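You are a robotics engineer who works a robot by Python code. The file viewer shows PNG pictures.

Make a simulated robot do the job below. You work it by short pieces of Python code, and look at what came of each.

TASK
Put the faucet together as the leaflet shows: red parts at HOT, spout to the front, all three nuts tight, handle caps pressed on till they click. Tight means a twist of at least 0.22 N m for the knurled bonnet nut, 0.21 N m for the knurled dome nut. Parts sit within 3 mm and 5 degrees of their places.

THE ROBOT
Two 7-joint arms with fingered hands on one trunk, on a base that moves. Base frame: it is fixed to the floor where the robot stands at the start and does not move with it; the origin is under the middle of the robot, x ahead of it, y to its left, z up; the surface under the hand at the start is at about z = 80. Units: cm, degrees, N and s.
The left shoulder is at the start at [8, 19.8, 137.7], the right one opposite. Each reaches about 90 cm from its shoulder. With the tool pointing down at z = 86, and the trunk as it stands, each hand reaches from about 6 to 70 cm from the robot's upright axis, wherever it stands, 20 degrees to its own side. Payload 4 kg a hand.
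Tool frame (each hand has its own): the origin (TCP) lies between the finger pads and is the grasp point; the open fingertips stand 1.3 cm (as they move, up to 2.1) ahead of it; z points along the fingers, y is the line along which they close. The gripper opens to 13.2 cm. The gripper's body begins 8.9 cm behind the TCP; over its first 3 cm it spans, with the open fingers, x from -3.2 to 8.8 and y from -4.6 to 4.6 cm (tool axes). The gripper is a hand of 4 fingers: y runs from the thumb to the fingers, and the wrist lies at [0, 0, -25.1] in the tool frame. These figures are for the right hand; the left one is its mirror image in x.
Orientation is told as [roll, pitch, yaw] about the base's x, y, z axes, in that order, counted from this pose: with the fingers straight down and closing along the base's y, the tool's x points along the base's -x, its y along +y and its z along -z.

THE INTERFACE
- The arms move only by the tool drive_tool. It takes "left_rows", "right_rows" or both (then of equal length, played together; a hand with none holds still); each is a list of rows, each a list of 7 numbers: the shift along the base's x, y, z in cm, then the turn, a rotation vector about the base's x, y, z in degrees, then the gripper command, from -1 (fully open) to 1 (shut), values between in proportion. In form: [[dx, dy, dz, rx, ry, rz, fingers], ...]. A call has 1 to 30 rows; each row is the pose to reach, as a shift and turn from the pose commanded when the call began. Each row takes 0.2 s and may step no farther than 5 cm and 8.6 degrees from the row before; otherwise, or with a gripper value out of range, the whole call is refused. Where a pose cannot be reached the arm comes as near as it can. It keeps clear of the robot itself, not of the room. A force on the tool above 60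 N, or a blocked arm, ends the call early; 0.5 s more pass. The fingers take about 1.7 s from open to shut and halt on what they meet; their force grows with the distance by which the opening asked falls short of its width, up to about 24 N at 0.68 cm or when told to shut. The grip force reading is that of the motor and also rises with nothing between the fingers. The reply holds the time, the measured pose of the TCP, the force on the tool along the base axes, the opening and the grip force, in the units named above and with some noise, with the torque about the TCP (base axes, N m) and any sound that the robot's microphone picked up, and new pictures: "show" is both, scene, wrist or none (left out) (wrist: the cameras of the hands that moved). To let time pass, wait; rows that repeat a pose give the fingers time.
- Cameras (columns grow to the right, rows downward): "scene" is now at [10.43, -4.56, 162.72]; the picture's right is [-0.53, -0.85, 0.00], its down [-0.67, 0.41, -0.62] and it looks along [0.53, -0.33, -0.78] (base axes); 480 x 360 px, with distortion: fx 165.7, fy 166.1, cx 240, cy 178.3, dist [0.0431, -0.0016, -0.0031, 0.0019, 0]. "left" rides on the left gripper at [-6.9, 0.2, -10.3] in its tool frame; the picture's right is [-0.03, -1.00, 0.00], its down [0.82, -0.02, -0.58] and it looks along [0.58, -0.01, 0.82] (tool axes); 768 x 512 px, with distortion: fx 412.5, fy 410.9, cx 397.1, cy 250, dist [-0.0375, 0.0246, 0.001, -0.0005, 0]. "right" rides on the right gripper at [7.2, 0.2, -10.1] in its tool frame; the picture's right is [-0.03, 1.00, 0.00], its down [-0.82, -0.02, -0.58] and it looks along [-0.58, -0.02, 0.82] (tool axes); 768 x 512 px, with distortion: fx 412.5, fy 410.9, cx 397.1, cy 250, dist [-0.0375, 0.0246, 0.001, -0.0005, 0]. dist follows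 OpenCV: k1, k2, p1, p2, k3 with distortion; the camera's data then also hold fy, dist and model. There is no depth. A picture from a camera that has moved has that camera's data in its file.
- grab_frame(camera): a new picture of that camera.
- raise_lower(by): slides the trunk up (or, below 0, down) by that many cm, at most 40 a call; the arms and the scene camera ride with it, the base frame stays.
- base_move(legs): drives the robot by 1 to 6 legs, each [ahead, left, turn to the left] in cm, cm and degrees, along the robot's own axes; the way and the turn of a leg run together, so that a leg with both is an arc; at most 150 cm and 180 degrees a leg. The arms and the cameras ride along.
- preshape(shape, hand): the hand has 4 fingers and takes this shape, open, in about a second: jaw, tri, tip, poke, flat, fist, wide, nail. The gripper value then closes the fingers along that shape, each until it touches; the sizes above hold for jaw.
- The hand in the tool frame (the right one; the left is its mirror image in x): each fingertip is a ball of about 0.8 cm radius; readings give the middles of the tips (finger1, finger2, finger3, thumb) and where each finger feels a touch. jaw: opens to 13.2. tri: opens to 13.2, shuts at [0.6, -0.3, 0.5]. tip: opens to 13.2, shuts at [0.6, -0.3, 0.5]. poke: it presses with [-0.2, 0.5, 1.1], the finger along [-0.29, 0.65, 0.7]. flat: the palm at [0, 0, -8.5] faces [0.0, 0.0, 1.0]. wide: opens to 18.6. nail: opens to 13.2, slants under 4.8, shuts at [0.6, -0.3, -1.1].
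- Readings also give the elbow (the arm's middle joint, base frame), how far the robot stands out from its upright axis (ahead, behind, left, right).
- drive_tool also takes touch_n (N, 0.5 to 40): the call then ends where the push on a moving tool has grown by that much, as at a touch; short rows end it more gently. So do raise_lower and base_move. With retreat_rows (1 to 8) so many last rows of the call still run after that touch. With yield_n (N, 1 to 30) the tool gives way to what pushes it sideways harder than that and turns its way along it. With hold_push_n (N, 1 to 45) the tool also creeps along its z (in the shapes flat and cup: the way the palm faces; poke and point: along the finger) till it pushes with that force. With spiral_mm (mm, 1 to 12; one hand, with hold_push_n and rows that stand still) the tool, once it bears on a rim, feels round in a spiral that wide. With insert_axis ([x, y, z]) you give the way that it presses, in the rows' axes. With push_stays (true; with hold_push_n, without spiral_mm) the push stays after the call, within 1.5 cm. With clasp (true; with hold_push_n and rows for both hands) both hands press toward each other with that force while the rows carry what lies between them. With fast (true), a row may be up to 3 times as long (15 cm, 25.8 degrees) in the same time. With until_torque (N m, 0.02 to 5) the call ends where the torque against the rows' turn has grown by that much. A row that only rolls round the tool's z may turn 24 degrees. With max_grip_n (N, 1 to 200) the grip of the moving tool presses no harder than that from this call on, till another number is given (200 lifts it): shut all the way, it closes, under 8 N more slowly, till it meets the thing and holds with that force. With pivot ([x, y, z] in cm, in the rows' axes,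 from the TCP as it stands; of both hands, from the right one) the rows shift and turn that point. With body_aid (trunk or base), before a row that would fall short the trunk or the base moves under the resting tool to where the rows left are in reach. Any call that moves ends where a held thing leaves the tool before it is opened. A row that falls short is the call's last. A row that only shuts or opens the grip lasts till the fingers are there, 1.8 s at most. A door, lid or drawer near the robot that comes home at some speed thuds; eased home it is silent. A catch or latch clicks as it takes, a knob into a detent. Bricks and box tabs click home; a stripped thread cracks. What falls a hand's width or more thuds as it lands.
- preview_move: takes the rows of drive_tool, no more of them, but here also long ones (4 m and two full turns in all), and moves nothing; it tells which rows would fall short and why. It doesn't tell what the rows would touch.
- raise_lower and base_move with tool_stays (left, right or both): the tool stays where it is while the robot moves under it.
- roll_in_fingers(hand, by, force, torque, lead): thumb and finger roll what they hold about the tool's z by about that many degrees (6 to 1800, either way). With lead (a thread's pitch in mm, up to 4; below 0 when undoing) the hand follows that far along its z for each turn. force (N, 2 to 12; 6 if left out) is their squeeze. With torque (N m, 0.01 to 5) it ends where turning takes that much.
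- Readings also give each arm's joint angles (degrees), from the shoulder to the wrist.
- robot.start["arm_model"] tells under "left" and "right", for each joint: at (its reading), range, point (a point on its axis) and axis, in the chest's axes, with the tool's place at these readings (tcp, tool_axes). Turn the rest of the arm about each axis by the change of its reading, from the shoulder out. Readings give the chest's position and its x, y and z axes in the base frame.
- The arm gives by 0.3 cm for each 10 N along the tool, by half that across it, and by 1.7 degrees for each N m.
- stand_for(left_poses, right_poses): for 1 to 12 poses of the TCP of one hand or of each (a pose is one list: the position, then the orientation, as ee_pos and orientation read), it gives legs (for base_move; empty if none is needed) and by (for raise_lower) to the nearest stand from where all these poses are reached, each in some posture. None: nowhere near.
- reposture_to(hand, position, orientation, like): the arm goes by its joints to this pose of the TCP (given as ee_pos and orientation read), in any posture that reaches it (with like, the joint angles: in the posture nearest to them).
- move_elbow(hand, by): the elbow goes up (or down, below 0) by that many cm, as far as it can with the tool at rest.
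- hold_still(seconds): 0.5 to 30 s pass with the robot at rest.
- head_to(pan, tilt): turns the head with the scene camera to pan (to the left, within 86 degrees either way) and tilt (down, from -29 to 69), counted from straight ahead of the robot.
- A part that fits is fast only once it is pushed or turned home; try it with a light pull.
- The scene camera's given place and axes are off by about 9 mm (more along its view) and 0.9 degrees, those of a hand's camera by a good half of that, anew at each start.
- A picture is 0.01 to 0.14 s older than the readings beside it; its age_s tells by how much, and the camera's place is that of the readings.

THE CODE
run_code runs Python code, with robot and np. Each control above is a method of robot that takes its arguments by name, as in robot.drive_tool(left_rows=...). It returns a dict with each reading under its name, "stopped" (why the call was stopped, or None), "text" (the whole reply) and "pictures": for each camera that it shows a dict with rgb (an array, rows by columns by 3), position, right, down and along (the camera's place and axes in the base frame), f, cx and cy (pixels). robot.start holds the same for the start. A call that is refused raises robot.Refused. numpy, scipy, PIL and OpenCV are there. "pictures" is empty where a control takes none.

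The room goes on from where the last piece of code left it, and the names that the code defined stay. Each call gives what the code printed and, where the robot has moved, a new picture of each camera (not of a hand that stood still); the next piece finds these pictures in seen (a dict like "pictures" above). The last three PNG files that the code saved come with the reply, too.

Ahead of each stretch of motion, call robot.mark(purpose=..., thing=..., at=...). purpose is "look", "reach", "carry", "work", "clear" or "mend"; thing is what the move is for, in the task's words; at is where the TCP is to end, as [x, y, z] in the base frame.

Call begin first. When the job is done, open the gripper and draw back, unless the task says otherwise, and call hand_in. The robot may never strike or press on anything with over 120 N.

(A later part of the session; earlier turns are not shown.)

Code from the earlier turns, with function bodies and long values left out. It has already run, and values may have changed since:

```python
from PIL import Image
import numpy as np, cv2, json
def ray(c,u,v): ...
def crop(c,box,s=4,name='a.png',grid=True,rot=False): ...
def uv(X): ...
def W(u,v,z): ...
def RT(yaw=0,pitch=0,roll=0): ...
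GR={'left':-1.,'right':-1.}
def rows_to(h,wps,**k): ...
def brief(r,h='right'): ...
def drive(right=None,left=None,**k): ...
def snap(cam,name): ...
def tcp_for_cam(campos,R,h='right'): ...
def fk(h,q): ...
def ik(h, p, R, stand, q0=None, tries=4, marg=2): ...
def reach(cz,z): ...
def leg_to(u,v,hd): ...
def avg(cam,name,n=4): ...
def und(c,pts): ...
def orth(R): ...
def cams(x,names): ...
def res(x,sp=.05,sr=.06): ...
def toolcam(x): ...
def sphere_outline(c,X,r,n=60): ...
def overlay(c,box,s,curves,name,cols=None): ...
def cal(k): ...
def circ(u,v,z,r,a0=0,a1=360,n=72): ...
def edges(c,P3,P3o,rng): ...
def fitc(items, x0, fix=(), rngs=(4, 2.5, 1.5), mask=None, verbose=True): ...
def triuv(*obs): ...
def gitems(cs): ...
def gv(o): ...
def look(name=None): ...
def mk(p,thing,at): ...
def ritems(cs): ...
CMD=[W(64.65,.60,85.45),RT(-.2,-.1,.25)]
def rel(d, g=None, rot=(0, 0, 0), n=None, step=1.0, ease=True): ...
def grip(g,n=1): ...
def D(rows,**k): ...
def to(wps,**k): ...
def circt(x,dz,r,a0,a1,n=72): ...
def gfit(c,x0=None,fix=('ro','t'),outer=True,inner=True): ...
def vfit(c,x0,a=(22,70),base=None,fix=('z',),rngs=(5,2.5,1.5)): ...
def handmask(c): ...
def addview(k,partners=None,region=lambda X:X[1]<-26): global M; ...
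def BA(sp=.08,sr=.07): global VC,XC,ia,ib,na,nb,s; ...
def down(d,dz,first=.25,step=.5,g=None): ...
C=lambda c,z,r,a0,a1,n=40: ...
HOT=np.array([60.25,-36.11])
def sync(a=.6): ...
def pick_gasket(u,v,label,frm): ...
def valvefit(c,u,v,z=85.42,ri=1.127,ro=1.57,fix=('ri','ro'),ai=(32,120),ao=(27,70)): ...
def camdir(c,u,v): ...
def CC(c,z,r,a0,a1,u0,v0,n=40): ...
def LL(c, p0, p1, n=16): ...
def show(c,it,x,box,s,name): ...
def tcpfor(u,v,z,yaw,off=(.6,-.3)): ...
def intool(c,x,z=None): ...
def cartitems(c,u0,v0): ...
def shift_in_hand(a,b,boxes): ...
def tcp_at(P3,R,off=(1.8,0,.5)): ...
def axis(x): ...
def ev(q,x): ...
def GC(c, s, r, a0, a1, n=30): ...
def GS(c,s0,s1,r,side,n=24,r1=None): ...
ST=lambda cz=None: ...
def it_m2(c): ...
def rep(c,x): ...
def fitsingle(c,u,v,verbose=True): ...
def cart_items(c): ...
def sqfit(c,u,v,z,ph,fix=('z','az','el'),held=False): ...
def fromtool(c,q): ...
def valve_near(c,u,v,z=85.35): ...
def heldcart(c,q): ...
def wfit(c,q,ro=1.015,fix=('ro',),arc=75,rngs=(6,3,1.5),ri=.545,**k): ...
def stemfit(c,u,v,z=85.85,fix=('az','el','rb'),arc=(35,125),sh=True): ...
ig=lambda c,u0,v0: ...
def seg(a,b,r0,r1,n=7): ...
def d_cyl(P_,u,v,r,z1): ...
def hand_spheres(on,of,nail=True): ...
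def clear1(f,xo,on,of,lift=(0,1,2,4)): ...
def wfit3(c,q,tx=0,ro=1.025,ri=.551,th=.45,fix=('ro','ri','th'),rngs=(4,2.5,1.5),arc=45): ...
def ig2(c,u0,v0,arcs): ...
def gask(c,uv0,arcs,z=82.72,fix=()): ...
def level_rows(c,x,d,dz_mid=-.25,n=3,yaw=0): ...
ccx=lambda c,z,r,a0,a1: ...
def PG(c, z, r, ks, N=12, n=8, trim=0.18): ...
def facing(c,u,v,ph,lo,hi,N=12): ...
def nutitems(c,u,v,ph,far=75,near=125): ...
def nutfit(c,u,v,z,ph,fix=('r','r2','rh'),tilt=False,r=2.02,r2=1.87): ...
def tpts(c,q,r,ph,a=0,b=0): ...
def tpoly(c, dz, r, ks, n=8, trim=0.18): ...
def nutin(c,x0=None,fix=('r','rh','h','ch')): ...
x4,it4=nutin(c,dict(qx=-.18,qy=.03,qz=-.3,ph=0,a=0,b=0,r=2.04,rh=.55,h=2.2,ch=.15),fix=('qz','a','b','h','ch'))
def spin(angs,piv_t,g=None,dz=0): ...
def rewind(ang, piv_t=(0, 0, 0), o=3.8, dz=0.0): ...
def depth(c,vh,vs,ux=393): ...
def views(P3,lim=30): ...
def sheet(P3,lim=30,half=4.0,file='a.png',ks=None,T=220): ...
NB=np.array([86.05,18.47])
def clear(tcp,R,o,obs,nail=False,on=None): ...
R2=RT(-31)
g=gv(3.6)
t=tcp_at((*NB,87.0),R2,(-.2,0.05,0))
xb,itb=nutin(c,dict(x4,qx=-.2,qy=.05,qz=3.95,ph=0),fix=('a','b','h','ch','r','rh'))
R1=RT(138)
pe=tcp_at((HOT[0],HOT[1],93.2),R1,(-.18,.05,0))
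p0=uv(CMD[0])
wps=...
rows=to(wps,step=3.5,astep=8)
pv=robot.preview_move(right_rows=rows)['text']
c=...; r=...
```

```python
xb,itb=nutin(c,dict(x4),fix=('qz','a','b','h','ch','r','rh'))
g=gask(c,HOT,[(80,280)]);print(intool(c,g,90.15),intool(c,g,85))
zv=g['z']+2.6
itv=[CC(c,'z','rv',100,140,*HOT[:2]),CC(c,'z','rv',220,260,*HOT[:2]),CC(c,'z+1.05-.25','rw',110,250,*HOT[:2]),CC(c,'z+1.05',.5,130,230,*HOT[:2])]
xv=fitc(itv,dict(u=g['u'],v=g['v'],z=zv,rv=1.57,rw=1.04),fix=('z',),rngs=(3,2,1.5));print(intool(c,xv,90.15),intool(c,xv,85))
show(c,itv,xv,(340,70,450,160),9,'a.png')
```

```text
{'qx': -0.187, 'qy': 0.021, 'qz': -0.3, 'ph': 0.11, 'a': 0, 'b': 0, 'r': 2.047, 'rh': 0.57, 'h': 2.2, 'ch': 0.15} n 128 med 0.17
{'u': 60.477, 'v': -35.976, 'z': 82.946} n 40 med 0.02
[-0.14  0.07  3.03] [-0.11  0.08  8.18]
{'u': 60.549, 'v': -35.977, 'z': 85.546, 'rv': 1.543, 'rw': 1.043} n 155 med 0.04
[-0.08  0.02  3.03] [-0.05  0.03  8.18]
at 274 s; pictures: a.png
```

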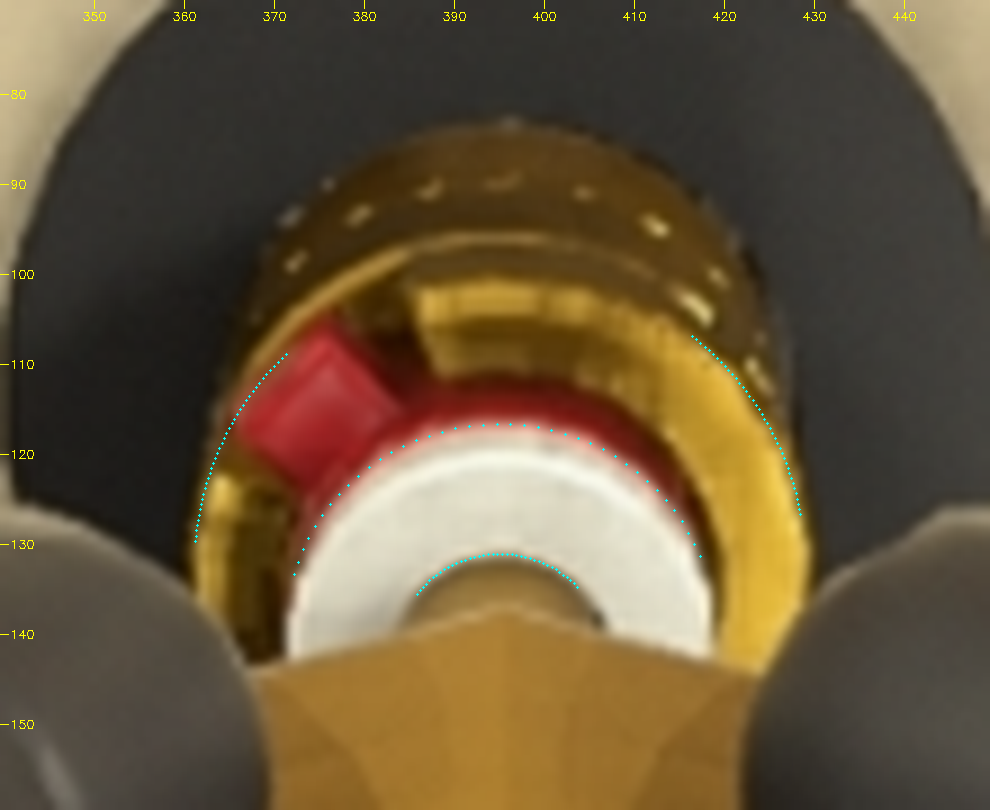

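```python
d=uv(c['ctcp'][1]@np.array([.10,.01,0]));print(d)
r=D(down(d[:2],7.0,first=.4,step=.5),touch_n=2)
c=look('nb6');crop(c,(300,80,500,320),4,'b.png')
xb,itb=nutin(c,dict(x4),fix=('qz','a','b','h','ch','r','rh'))
```

```text
[ 0.07 -0.07 -0.  ]
t=276.8 right uvz=[ 60.45 -36.28  88.67] o=[ -0.1  -0.2 137.8] F=[-0.29  0.21 -1.3 ] T=[0.01, 0.02, 0.01] open=1.97 gf=10.3 stop=stopped in row 11 (right hand): the force on the tool changed by as much as was asked; the commanded pose now lies on the row's line, as far along as the tool got
   read-cmd [0. 0. 0.] [0. 0. 0.] J [87.2, -19.6, 84.1, 40.0, 131.6, 132.1, -145.5]
    right_touch: [[1.44, 1.16, 0.47], [-1.53, 1.56, 0.57], [-1.51, -1.41, 0.42], [1.5, -1.07, 0.4]]
    stopped in row 11 (right hand): the force on the tool changed by as much as was asked; the commanded pose now lies on the row's line, as far along as the tool got
{'qx': -0.181, 'qy': 0.023, 'qz': -0.3, 'ph': 0.747, 'a': 0, 'b': 0, 'r': 2.047, 'rh': 0.57, 'h': 2.2, 'ch': 0.15} n 97 med 0.28
at 277 s; pictures: scene, right, b.png
```

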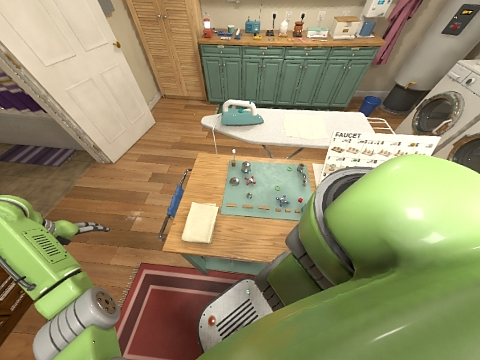

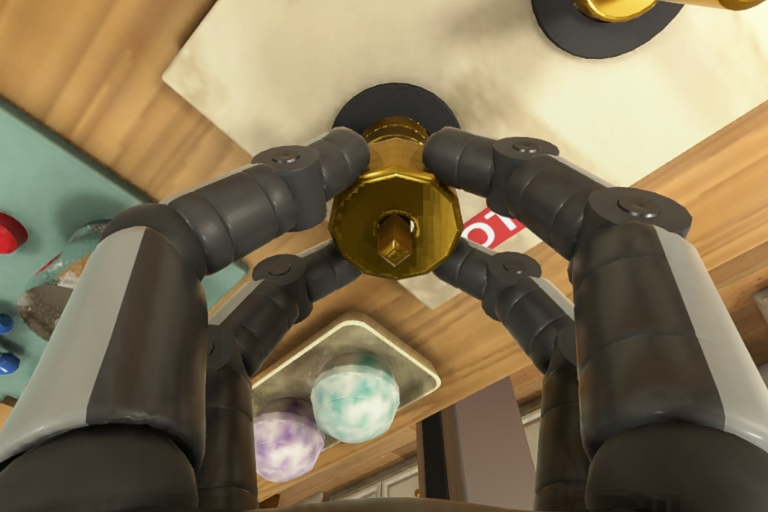

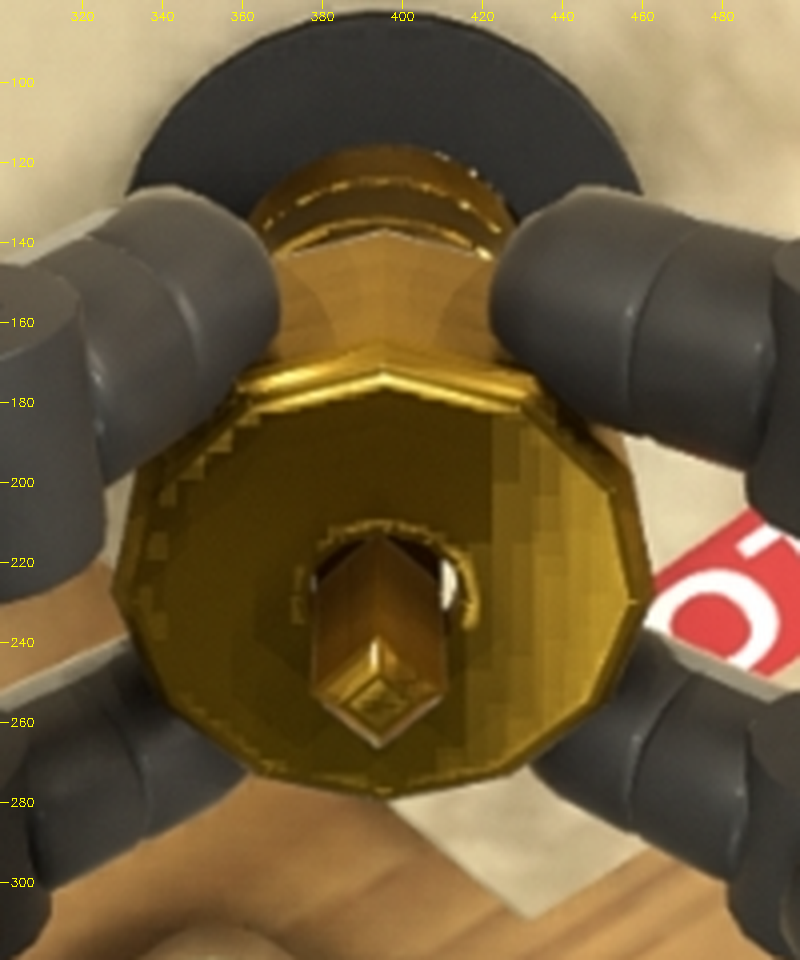

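```python
d=uv(c['ctcp'][1]@np.array([0,-.05,0]))
r=D(down(d[:2],2.4,first=.15,step=.4),touch_n=3)
c=look('nb7');crop(c,(300,80,500,320),4,'b.png')
xb,itb=nutin(c,dict(x4),fix=('qz','a','b','h','ch','r','rh'))
```

```text
t=277.9 right uvz=[ 60.59 -36.24  88.63] o=[ -0.1  -0.2 137.8] F=[-0.11  0.6  -1.  ] T=[0.02, -0.01, -0.04] open=1.97 gf=9.7 stop=stopped in row 3 (right hand): the force on the tool changed by as much as was asked; the commanded pose now lies on the row's line, as far along as the tool got
   read-cmd [0. 0. 0.] [0. 0. 0.] J [87.2, -19.9, 84.1, 40.2, 131.7, 132.1, -145.5]
    right_touch: [[1.51, 1.27, 0.39], [-1.49, 1.51, 0.55], [-1.47, -1.36, 0.42], [1.53, -1.11, 0.37]]
    stopped in row 3 (right hand): the force on the tool changed by as much as was asked; the commanded pose now lies on the row's line, as far along as the tool got
{'qx': -0.189, 'qy': 0.037, 'qz': -0.3, 'ph': -0.659, 'a': 0, 'b': 0, 'r': 2.047, 'rh': 0.57, 'h': 2.2, 'ch': 0.15} n 107 med 0.49
at 278 s; pictures: scene, b.png
```

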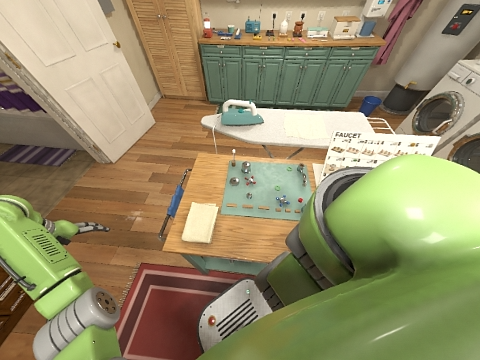

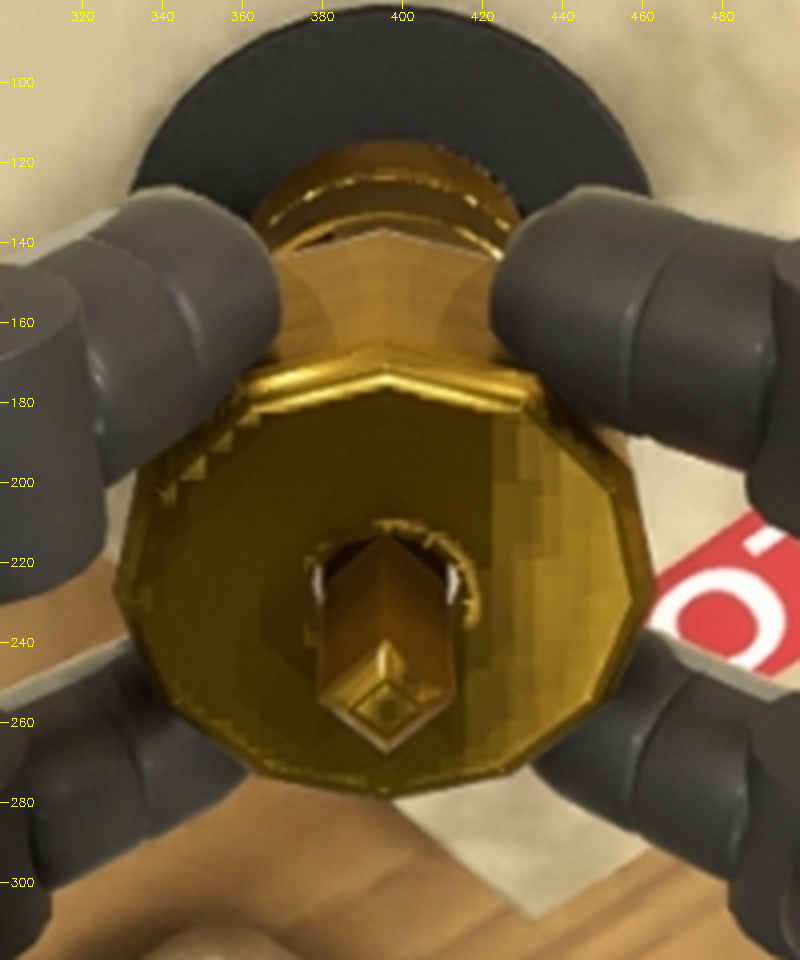

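```python
def rayt(c,u,v,z):
    p,R=c['ctcp'];o=R.T@(c['position']-p);d=R.T@ray(c,u,v);return o+d*(z-o[2])/d[2]
for n,px in (('nb6',(394.5,255)),('nb7',(396,256.5))):
    cc=cal(n);print(n,[rayt(cc,*px,z).round(2) for z in (-1.2,-1.3,-1.4,-1.5)])
    g=fitc([CC(cc,'z',2.89,110,250,*HOT[:2])],dict(u=60.45,v=-36.0,z=82.85),rngs=(8,4,1.5));print(intool(cc,g),intool(cc,g,89))
    g=fitc([CC(cc,'z',2.89,110,250,*HOT[:2])],dict(u=60.45,v=-36.0,z=82.8),fix=('z',),rngs=(8,4,1.5));print(intool(cc,g),intool(cc,g,89))
cc=cal('na5');print('na5',[rayt(cc,399,292.5,z).round(2) for z in (-3.0,-3.1,-3.2)])
crop(c,(365,195,430,275),13,'a.png');crop(cal('nb6'),(365,195,430,275),13,'b.png')
```

```text
nb6 [array([-0.49, -0.01, -1.2 ]), array([-0.42, -0.01, -1.3 ]), array([-0.35, -0.01, -1.4 ]), array([-0.27, -0.01, -1.5 ])]
{'u': 60.292, 'v': -35.861, 'z': 82.52} n 40 med 0.02
[-0.34  0.04  6.14] [-0.36  0.04 -0.34]
{'u': 60.335, 'v': -35.899, 'z': 82.8} n 40 med 0.25
[-0.28  0.04  5.86] [-0.3   0.04 -0.34]
nb7 [array([-0.54,  0.03, -1.2 ]), array([-0.47,  0.03, -1.3 ]), array([-0.4 ,  0.03, -1.4 ]), array([-0.33,  0.03, -1.5 ])]
{'u': 60.39, 'v': -35.912, 'z': 82.584} n 40 med 0.02
[-0.26  0.11  6.08] [-0.3   0.1  -0.34]
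{'u': 60.422, 'v': -35.941, 'z': 82.8} n 40 med 0.23
[-0.22  0.11  5.86] [-0.26  0.1  -0.34]
na5 [array([-0.34,  0.1 , -3.  ]), array([-0.25,  0.1 , -3.1 ]), array([-0.16,  0.1 , -3.2 ])]
at 278 s; pictures: a.png, b.png
```

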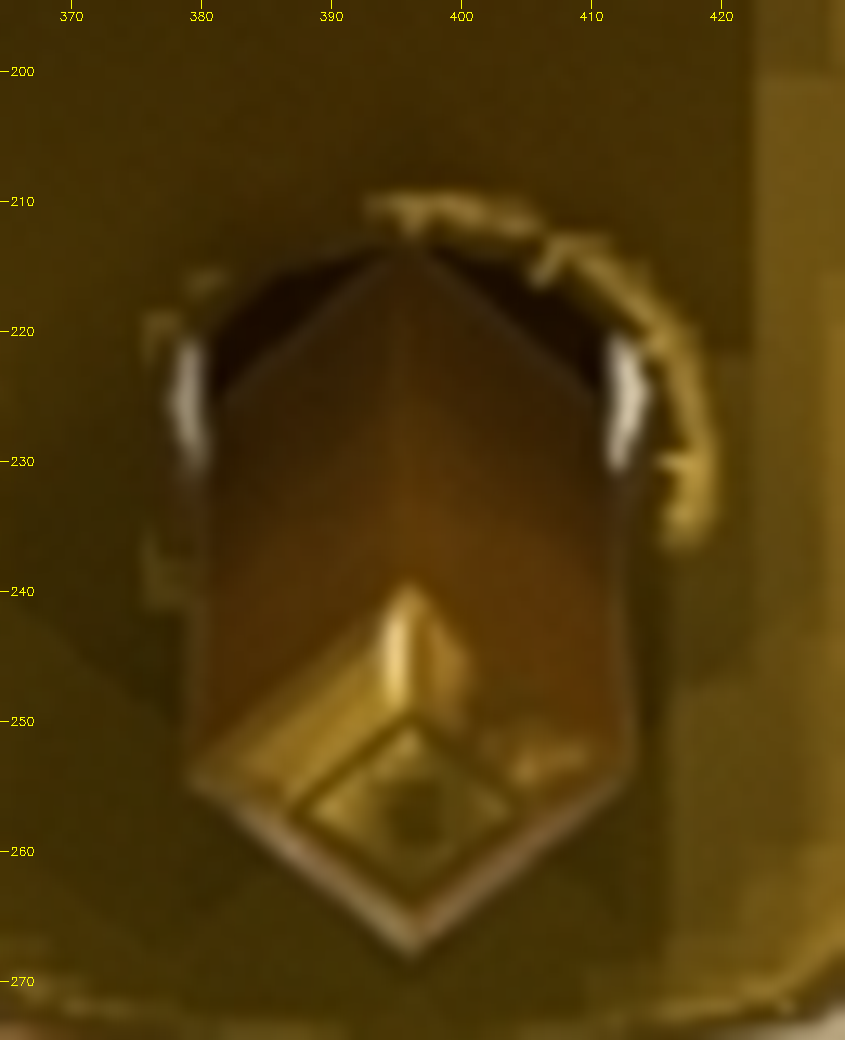

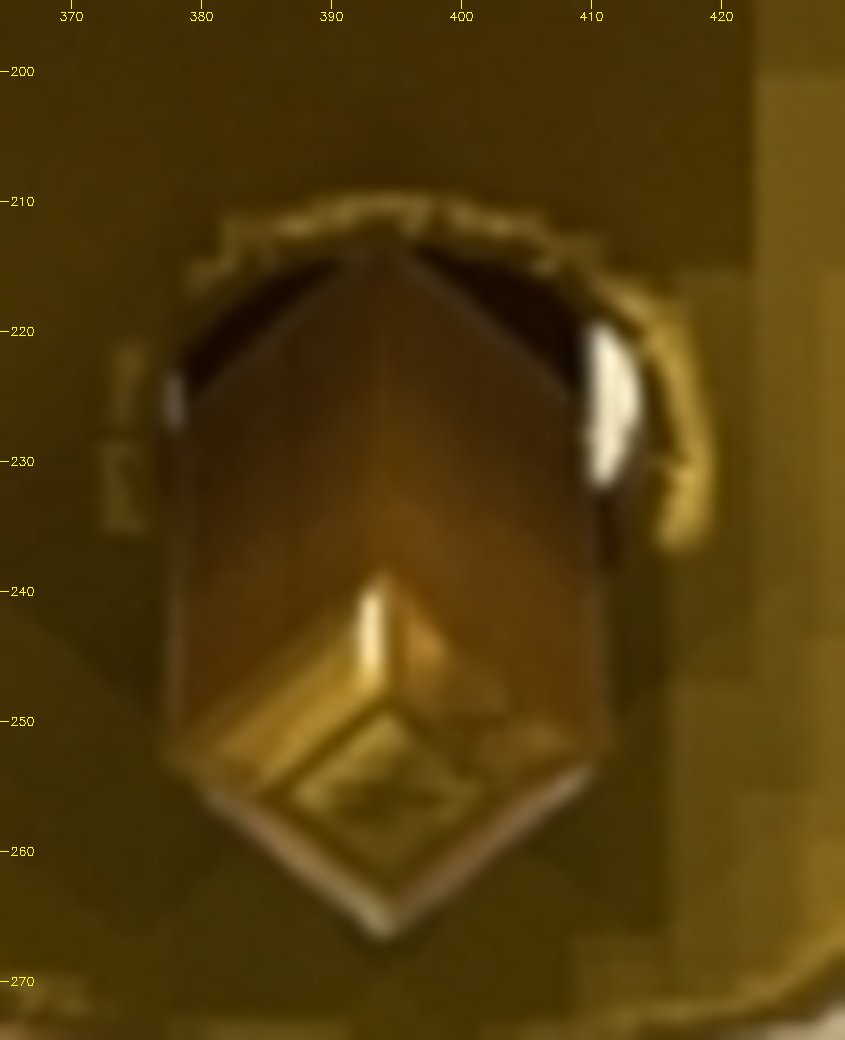

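```python
d=uv(c['ctcp'][1]@np.array([-.12,0,0]))
r=D(down(d[:2],2.4,first=.05,step=.35),touch_n=3)
c=look('nb8');crop(c,(300,80,500,320),4,'b.png')
xb,itb=nutin(c,dict(x4),fix=('qz','a','b','h','ch','r','rh'))
```

```text
t=279.9 right uvz=[ 60.4  -36.13  86.89] o=[ -0.1  -0.2 137.8] F=[-0.32  0.31 -0.8 ] T=[0.01, 0.01, 0.01] open=1.97 gf=9.9 stop=stopped in row 8 (right hand): the force on the tool changed by as much as was asked; the commanded pose now lies on the row's line, as far along as the tool got
   read-cmd [0. 0. 0.] [0. 0. 0.] J [87.2, -19.9, 81.3, 41.3, 133.5, 129.3, -143.6]
    right_touch: [[1.5, 1.25, 0.44], [-1.55, 1.54, 0.53], [-1.5, -1.39, 0.36], [1.52, -1.1, 0.38]]
    stopped in row 8 (right hand): the force on the tool changed by as much as was asked; the commanded pose now lies on the row's line, as far along as the tool got
{'qx': -0.163, 'qy': 0.033, 'qz': -0.3, 'ph': 0.563, 'a': 0, 'b': 0, 'r': 2.047, 'rh': 0.57, 'h': 2.2, 'ch': 0.15} n 86 med 0.49
at 280 s; pictures: scene, right, b.png
```

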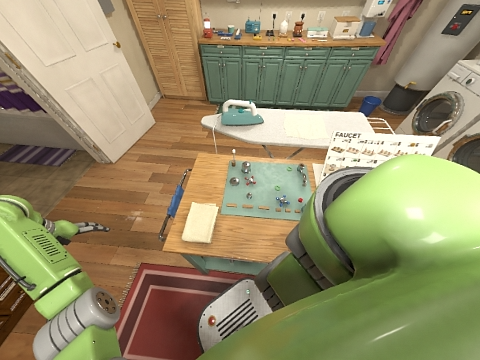

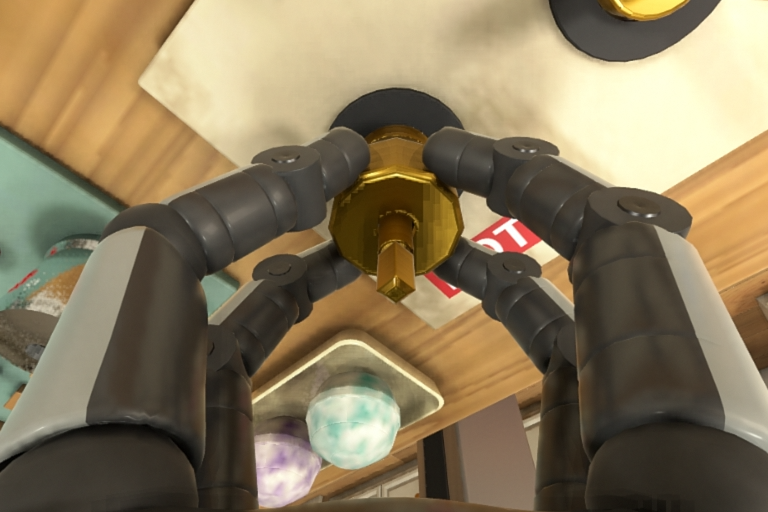

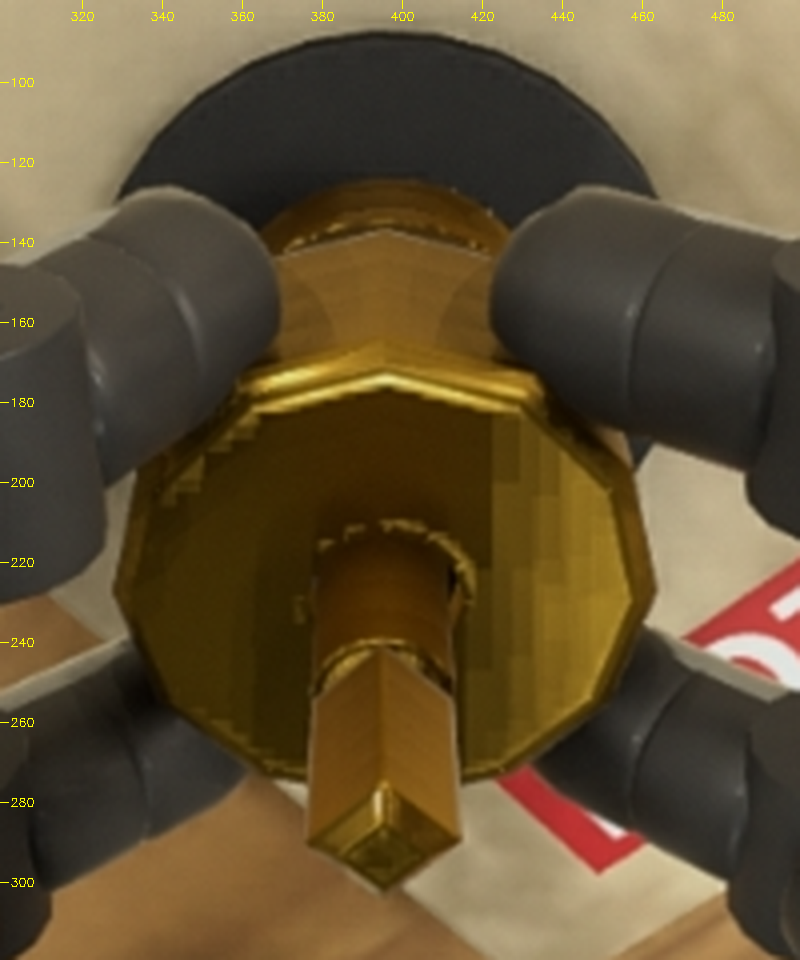

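```python
mk('work','second bonnet nut',W(HOT[0],HOT[1],86.3))
def stroke(total,rate):
    n=int(np.ceil((total-rate)/rate));return -np.r_[rate/2,rate/2+(total-rate)*np.arange(1,n+1)/n,total]
TOT=0
r=D(spin(stroke(308,18),(-.18,.04,0)),hold_push_n=4,until_torque=.15);TOT+=308
c=look('nb9');crop(c,(300,80,500,320),4,'b.png')
```

```text
t=284.4 right uvz=[ 60.51 -36.04  86.75] o=[  0.   -0.1 189.5] F=[-2.49 -1.64  2.5 ] T=[0.03, 0.05, 0.02] open=2.03 gf=9.9 stop=None
   read-cmd [0. 0. 0.] [0. 0. 0.] J [87.0, 1.1, 32.2, 84.9, 105.2, 164.5, 136.7]
    right_touch: [[1.44, 1.19, 0.4], [-1.5, 1.47, 0.52], [-1.52, -1.36, 0.52], [1.46, -1.1, 0.39]]
at 284 s; pictures: scene, right, b.png
```

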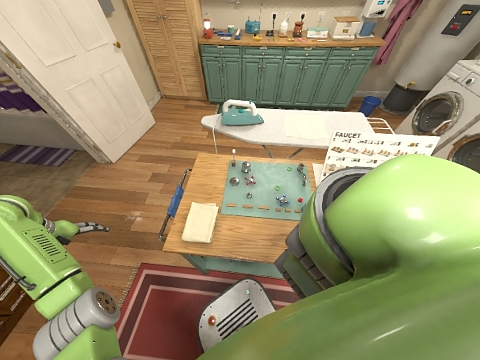

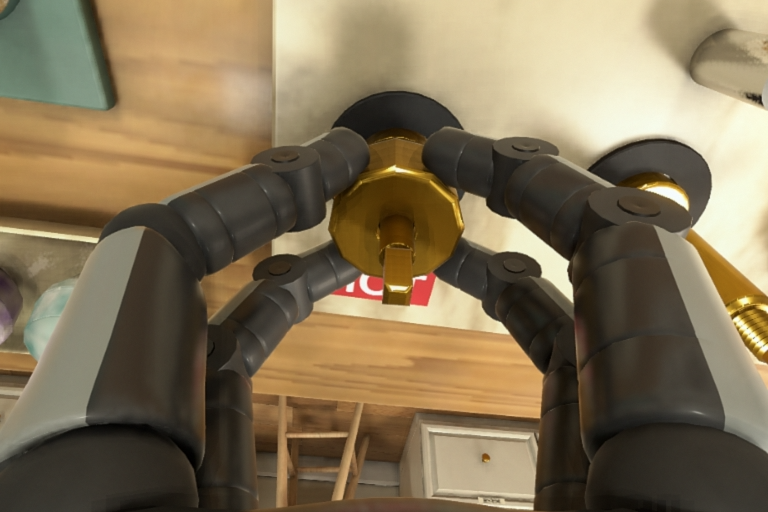

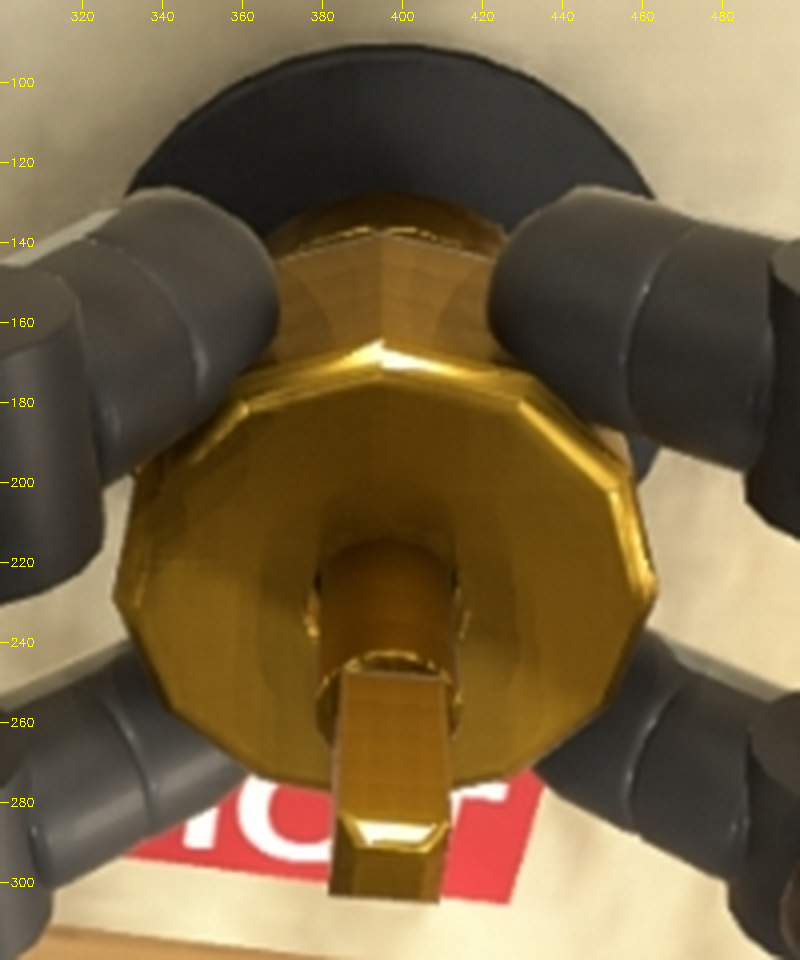

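```python
piv=(-.18,.04,0)
for k in range(3):
    rows=rewind(330,piv,dz=.15 if k else 0);piv=(0,0,0)
    pv=robot.preview_move(right_rows=rows)['text']
    if not pv.startswith('every'): print(pv);break
    r=D(rows,max_grip_n=10);print(r['right_fingertips'])
    r=D(spin(stroke(330,20),(0,0,0)),hold_push_n=2.5,until_torque=.12)
    if r['stopped'] or 'short' in r['text'] or np.hypot(*r['right_wrist_force'][:2])>5: break
    TOT+=330
    f=np.array(r['right_fingertips']);on=(f[0,1]-f[3,1])/2;of=(f[1,1]-f[2,1])/2
    piv=((on**2-of**2)/7.2*.8,f[:,1].mean()*.6,0);print('piv',piv)
print(TOT)
c=look('nb10');crop(c,(300,80,500,340),4,'b.png')
```

```text
t=291.5 right uvz=[ 60.3  -35.95  86.46] o=[  0.1  -0.1 160.1] F=[2.41 2.46 0.5 ] T=[-0.01, -0.04, 0.09] open=1.87 gf=10.3 stop=None
   read-cmd [-0.03  0.17 -0.29] [0.1 0.  0.6] J [87.2, -21.7, 85.0, 36.8, 136.3, 124.6, -162.9]
    right_touch: [[1.49, 1.44, 0.41], [-1.36, 1.47, 0.53], [-1.44, -1.29, 0.43], [1.51, -1.2, 0.49]]
[[1.78, 1.77, 0.45], [-1.82, 1.82, 0.51], [-1.82, -1.68, 0.41], [1.85, -1.53, 0.45]]
t=295.6 right uvz=[ 60.26 -36.12  86.37] o=[  0.1  -0.2 190. ] F=[0.89 2.55 1.7 ] T=[0.01, -0.01, 0.02] open=1.91 gf=10.4 stop=None
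   read-cmd [0. 0. 0.] [0. 0. 0.] J [87.2, 3.1, 27.0, 88.0, 105.2, 164.4, 136.1]
    right_touch: [[1.42, 1.43, 0.38], [-1.52, 1.49, 0.47], [-1.5, -1.31, 0.42], [1.57, -1.13, 0.55]]
piv (np.float64(-0.03777777777777781), np.float64(0.05699999999999998), 0)
t=301.5 right uvz=[ 60.13 -36.23  86.44] o=[  0.1  -0.3 159.9] F=[ 1.07  0.28 -0.6 ] T=[0.02, -0.01, -0.03] open=2.17 gf=8.9 stop=None
   read-cmd [-0.1  -0.05 -0.08] [-0.  -0.1 -0.1] J [87.3, -21.4, 84.4, 36.8, 136.4, 124.3, -162.7]
    right_touch: [[1.39, 1.3, 0.57], [-1.39, 1.31, 0.49], [-1.46, -1.42, 0.6], [1.46, -1.5, 0.47]]
[[1.82, 1.78, 0.63], [-1.85, 1.77, 0.52], [-1.84, -1.79, 0.59], [1.95, -1.98, 0.54]]
t=305.6 right uvz=[ 60.29 -36.07  86.08] o=[  0.1  -0.3 189.9] F=[1.88 0.68 1.8 ] T=[0.0, -0.03, 0.01] open=2.14 gf=7.0 stop=None
   read-cmd [0. 0. 0.] [0. 0. 0.] J [87.2, 4.8, 23.3, 90.0, 105.1, 164.3, 136.1]
    right_touch: [[1.48, 1.34, 0.5], [-1.49, 1.28, 0.44], [-1.45, -1.27, 0.53], [1.44, -1.34, 0.38]]
piv (np.float64(-0.00565833333333342), np.float64(-0.007499999999999973), 0)
t=311.9 right uvz=[ 60.16 -36.02  86.13] o=[  0.3  -0.3 160. ] F=[-0.01  1.8   0.  ] T=[-0.03, -0.01, 0.03] open=2.19 gf=7.0 stop=None
   read-cmd [-0.13  0.04 -0.1 ] [ 0.2 -0.   0.1] J [87.3, -20.3, 79.9, 41.6, 135.0, 126.5, -164.2]
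    right_touch: [[1.32, 1.24, 0.45], [-1.39, 1.24, 0.45], [-1.4, -1.34, 0.49], [1.53, -1.46, 0.48]]
[[1.77, 1.69, 0.49], [-1.79, 1.61, 0.53], [-1.82, -1.88, 0.43], [1.83, -1.93, 0.53]]
t=316.0 right uvz=[ 60.14 -36.15  85.88] o=[  0.   -0.3 190. ] F=[-0.68  0.71  2.3 ] T=[0.0, -0.01, 0.02] open=2.18 gf=10.2 stop=None
   read-cmd [0. 0. 0.] [0. 0. 0.] J [87.3, 6.0, 20.5, 91.6, 105.3, 164.2, 136.1]
    right_touch: [[1.5, 1.22, 0.38], [-1.52, 1.23, 0.41], [-1.45, -1.27, 0.49], [1.5, -1.45, 0.55]]
piv (np.float64(0.06168888888888885), np.float64(-0.029999999999999992), 0)
1298
at 316 s; pictures: scene, right, b.png
```

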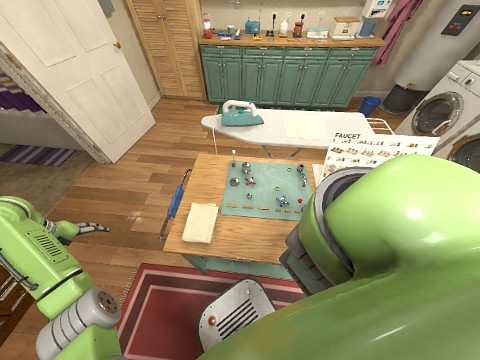

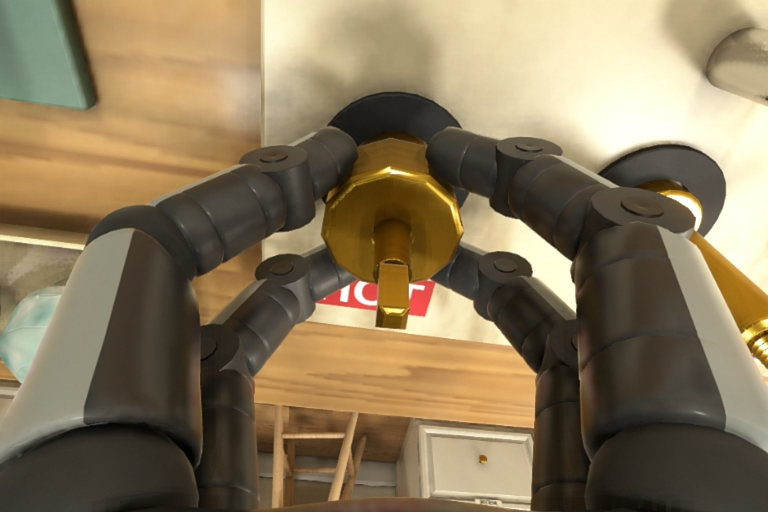

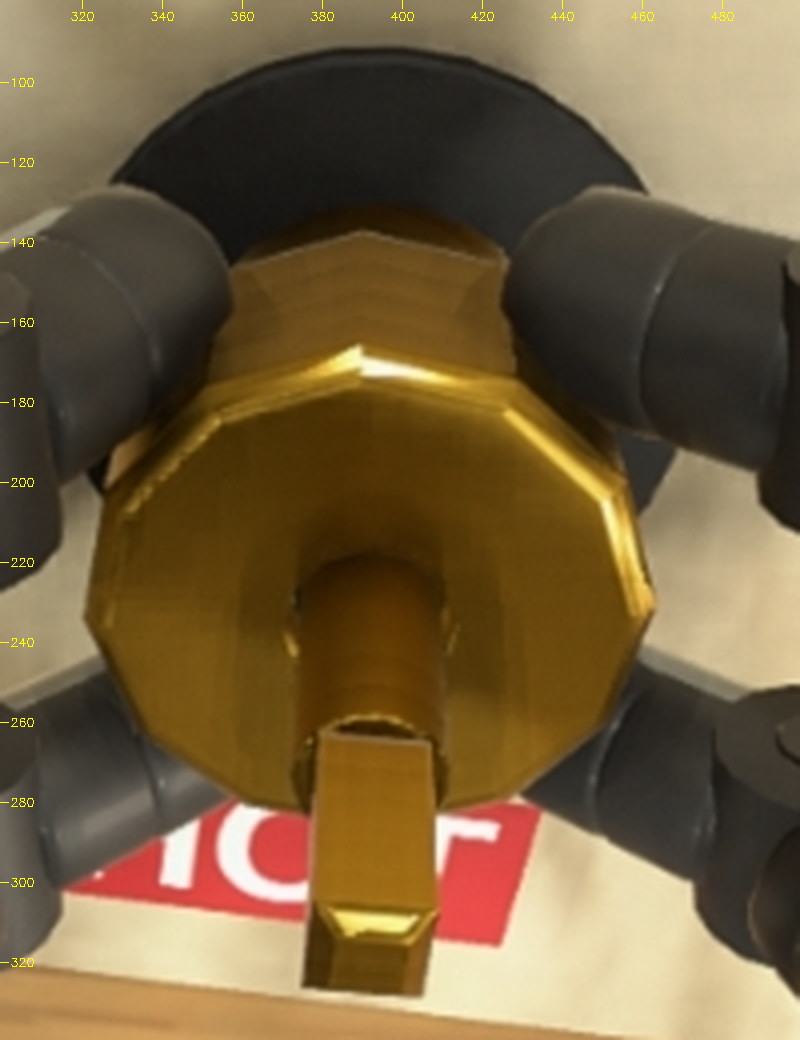

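```python
r=D(rewind(300,(.04,-.04,0),dz=.3),max_grip_n=12)
angs=-np.cumsum([7]+[14]*10+[9]+[6]*18)
r=D(spin(angs,(0,0,0)),hold_push_n=2,until_torque=.13)
c=look('nb11');crop(c,(300,80,500,340),4,'b.png')
```

```text
t=321.5 right uvz=[ 60.22 -36.13  85.88] o=[  0.2  -0.4 129.9] F=[0.64 1.19 0.4 ] T=[-0.05, 0.0, 0.0] open=2.3 gf=7.8 stop=None
   read-cmd [ 0.04 -0.02 -0.3 ] [ 0.2 -0.1 -0.1] J [87.3, -18.3, 74.2, 47.4, 132.7, 130.2, -136.5]
    right_touch: [[1.47, 1.4, 0.5], [-1.31, 1.36, 0.56], [-1.41, -1.4, 0.49], [1.45, -1.5, 0.53]]
t=325.6 right uvz=[ 60.24 -36.02  85.77] o=[  0.    0.  -45.9] F=[ 0.55 -0.65  0.4 ] T=[0.0, -0.05, 0.04] open=2.25 gf=12.0 stop=stopped in row 16 (right hand): the torque grew by the amount asked; the commanded pose is now the measured one
   read-cmd [0. 0. 0.] [0. 0. 0.] J [87.3, -5.4, 43.2, 75.5, 119.0, 149.1, 25.5]
    right_touch: [[1.53, 1.33, 0.45], [-1.49, 1.25, 0.34], [-1.54, -1.26, 0.4], [1.52, -1.36, 0.45]]
    stopped in row 16 (right hand): the torque grew by the amount asked; the commanded pose is now the measured one
at 326 s; pictures: scene, right, b.png
```

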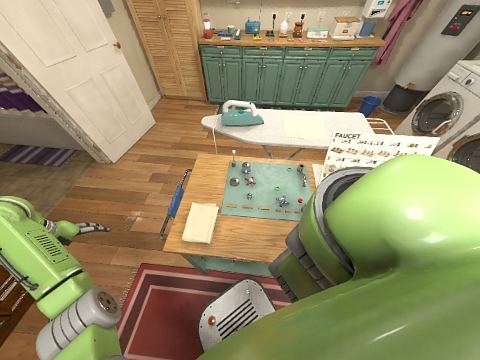

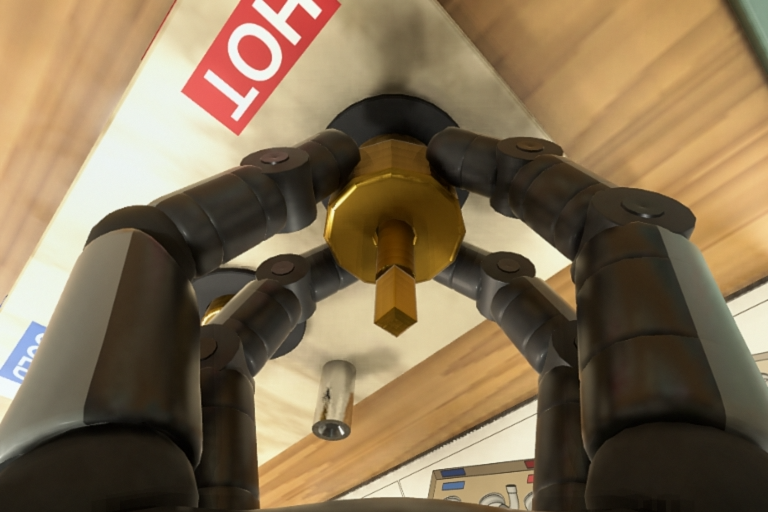

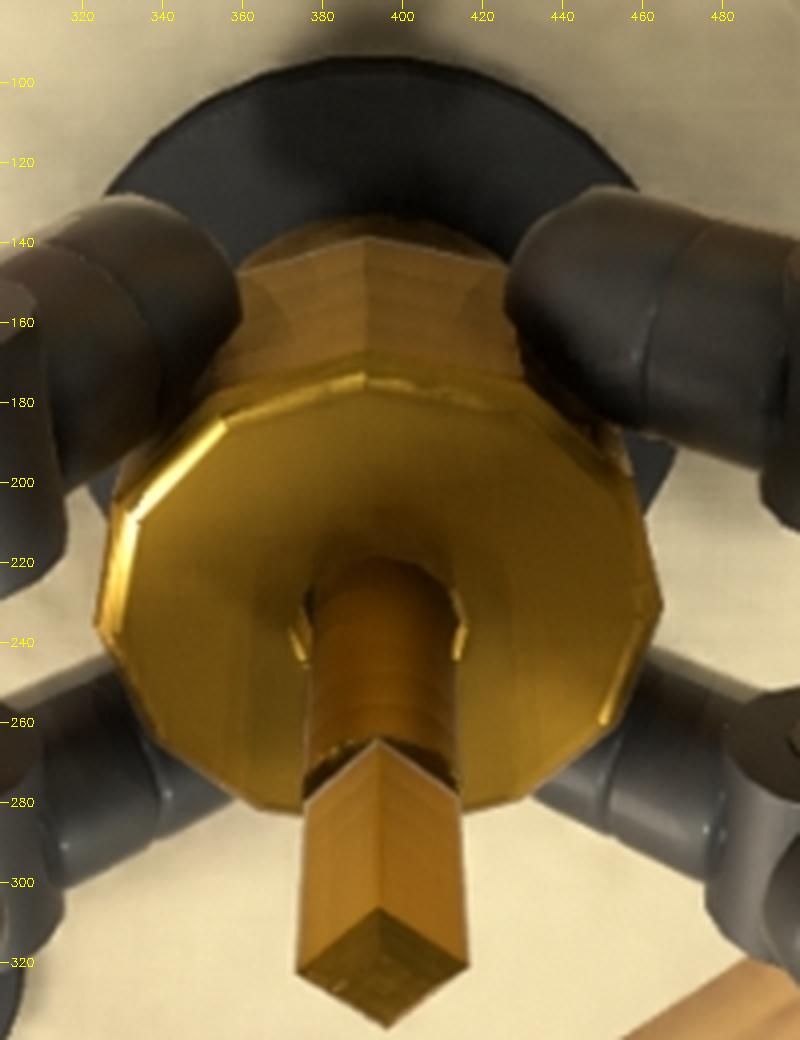

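```python
angs=-np.cumsum([2]*6+[1.5]*24)
r=D(spin(angs,(0,0,0)),until_torque=.29,max_grip_n=16)
c=look('nb12');crop(c,(300,80,500,340),4,'b.png')
```

```text
t=331.9 right uvz=[ 60.25 -36.02  85.74] o=[ -0.1   0.  -65.3] F=[-0.06 -0.13 -0.4 ] T=[0.01, 0.0, 0.24] open=2.25 gf=16.5 stop=stopped in row 12 (right hand): the torque grew by the amount asked; the commanded pose is now the measured one
   read-cmd [0. 0. 0.] [0. 0. 0.] J [87.3, -3.4, 39.3, 78.4, 116.8, 151.7, 42.8]
    right_touch: [[1.5, 1.25, 0.38], [-1.54, 1.29, 0.41], [-1.5, -1.36, 0.41], [1.44, -1.26, 0.45]]
    stopped in row 12 (right hand): the torque grew by the amount asked; the commanded pose is now the measured one
at 332 s; pictures: scene, right, b.png
```

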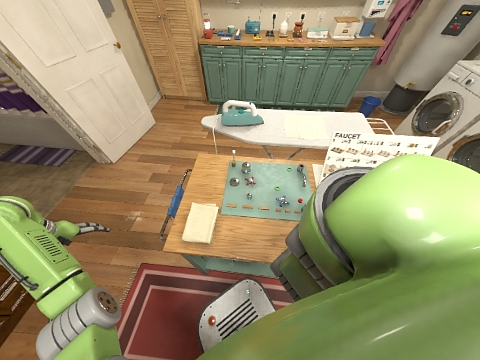

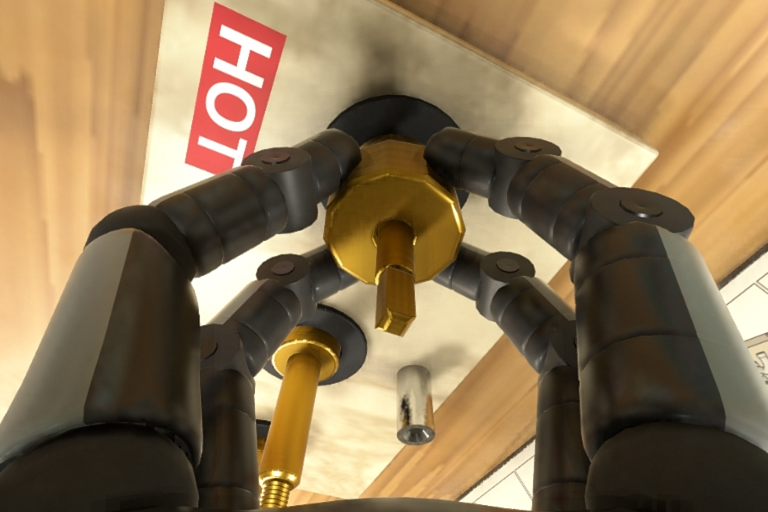

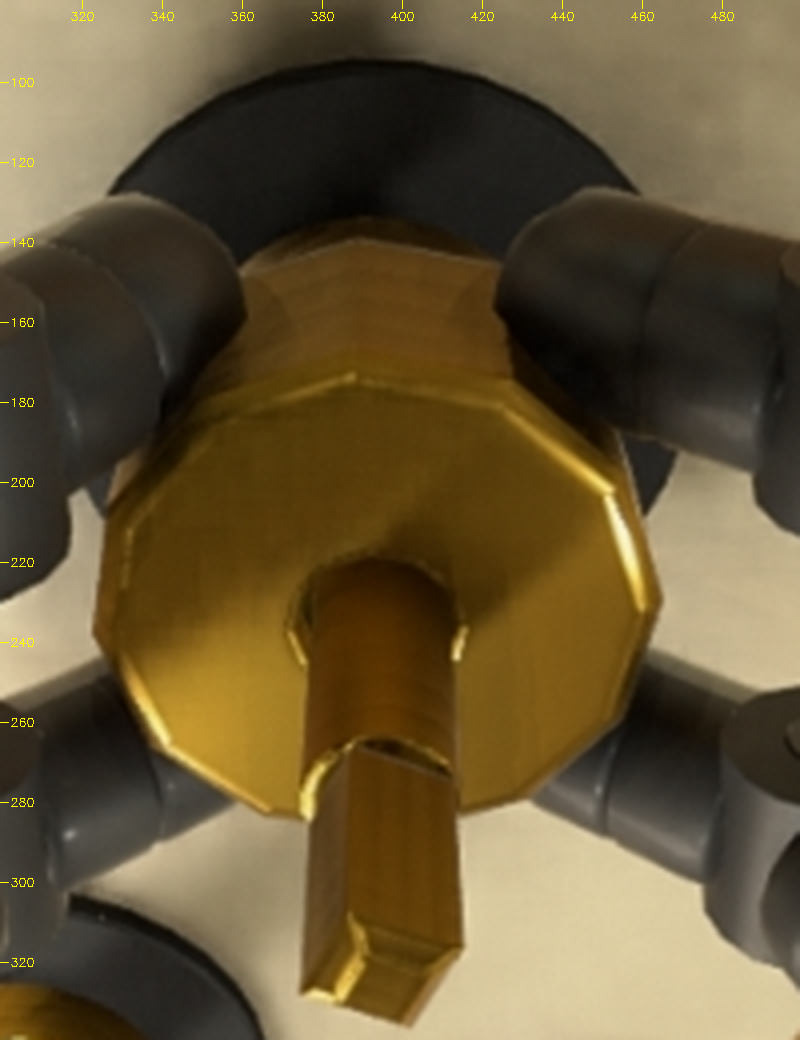

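```python
r=D(spin([-1.5,-3,-4,-4,-4],(0,0,0)),until_torque=.2,max_grip_n=16)
```

```text
t=334.2 right uvz=[ 60.24 -36.02  85.74] o=[ -0.1   0.1 -69.3] F=[-0.38 -0.14 -0.2 ] T=[0.01, -0.06, 0.34] open=2.25 gf=16.2 stop=None
   read-cmd [-0.01 -0.    0.  ] [0.  0.1 0. ] J [87.3, -3.0, 38.5, 78.9, 116.3, 152.2, 46.2]
    right_touch: [[1.45, 1.24, 0.39], [-1.5, 1.32, 0.37], [-1.47, -1.33, 0.41], [1.44, -1.25, 0.44]]
at 334 s; pictures: scene, right
```

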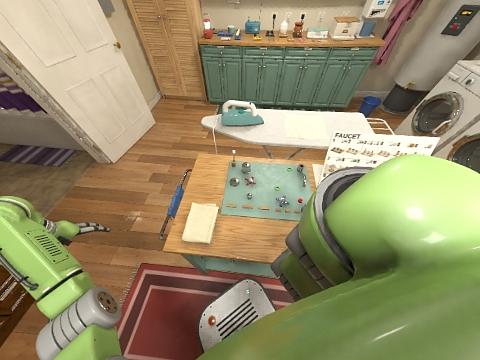

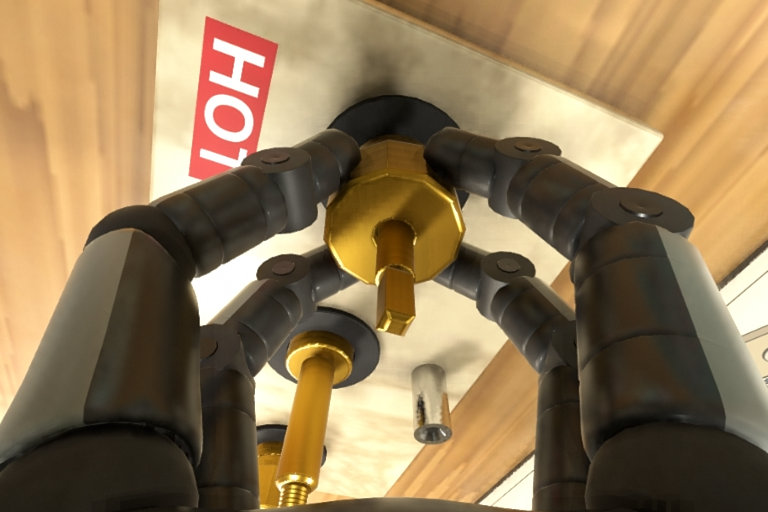

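```python
B1=np.array([65.45,-20.16]);p0=uv(CMD[0]);R2=RT(-66);g=gv(5.6)
GR['right']=gv(4.0)
wps=[((p0[0],p0[1],90.5),None,g),((p0[0]+.6,p0[1]+2,92.6),None,g),((64,-24.5,92),R2,g),((*B1,89.3),R2,g)]
rows=grip(gv(4.0))+to(wps,step=2.8);GR['right']=1
pv=robot.preview_move(right_rows=rows)['text'];print(len(rows),pv)
if pv.startswith('every'):
    mk('reach','first bell',W(*B1,84.8))
    r=D(rows,max_grip_n=9);c=look('be1');Image.fromarray(c['rgb']).save('a.png');crop(c,(300,50,500,270),5,'b.png')
```

```text
11 every row is in reach
right fingertips at the last pose, as now bent (base frame): [[56.3, -39.3, 88.9], [56.6, -42.9, 88.9], [53.3, -43.1, 88.9], [53.0, -39.5, 88.9]]
t=337.9 right uvz=[ 65.4  -20.08  89.22] o=[  0.    0.2 -66.7] F=[-0.62 -0.65  0.3 ] T=[0.0, 0.01, -0.02] open=5.62 gf=0.1 stop=None
   read-cmd [-0.05  0.08 -0.08] [ 0.   0.2 -0.7] J [63.6, -22.6, 60.6, 79.7, 107.0, 162.9, 57.9]
at 338 s; pictures: scene, right, a.png, b.png
```

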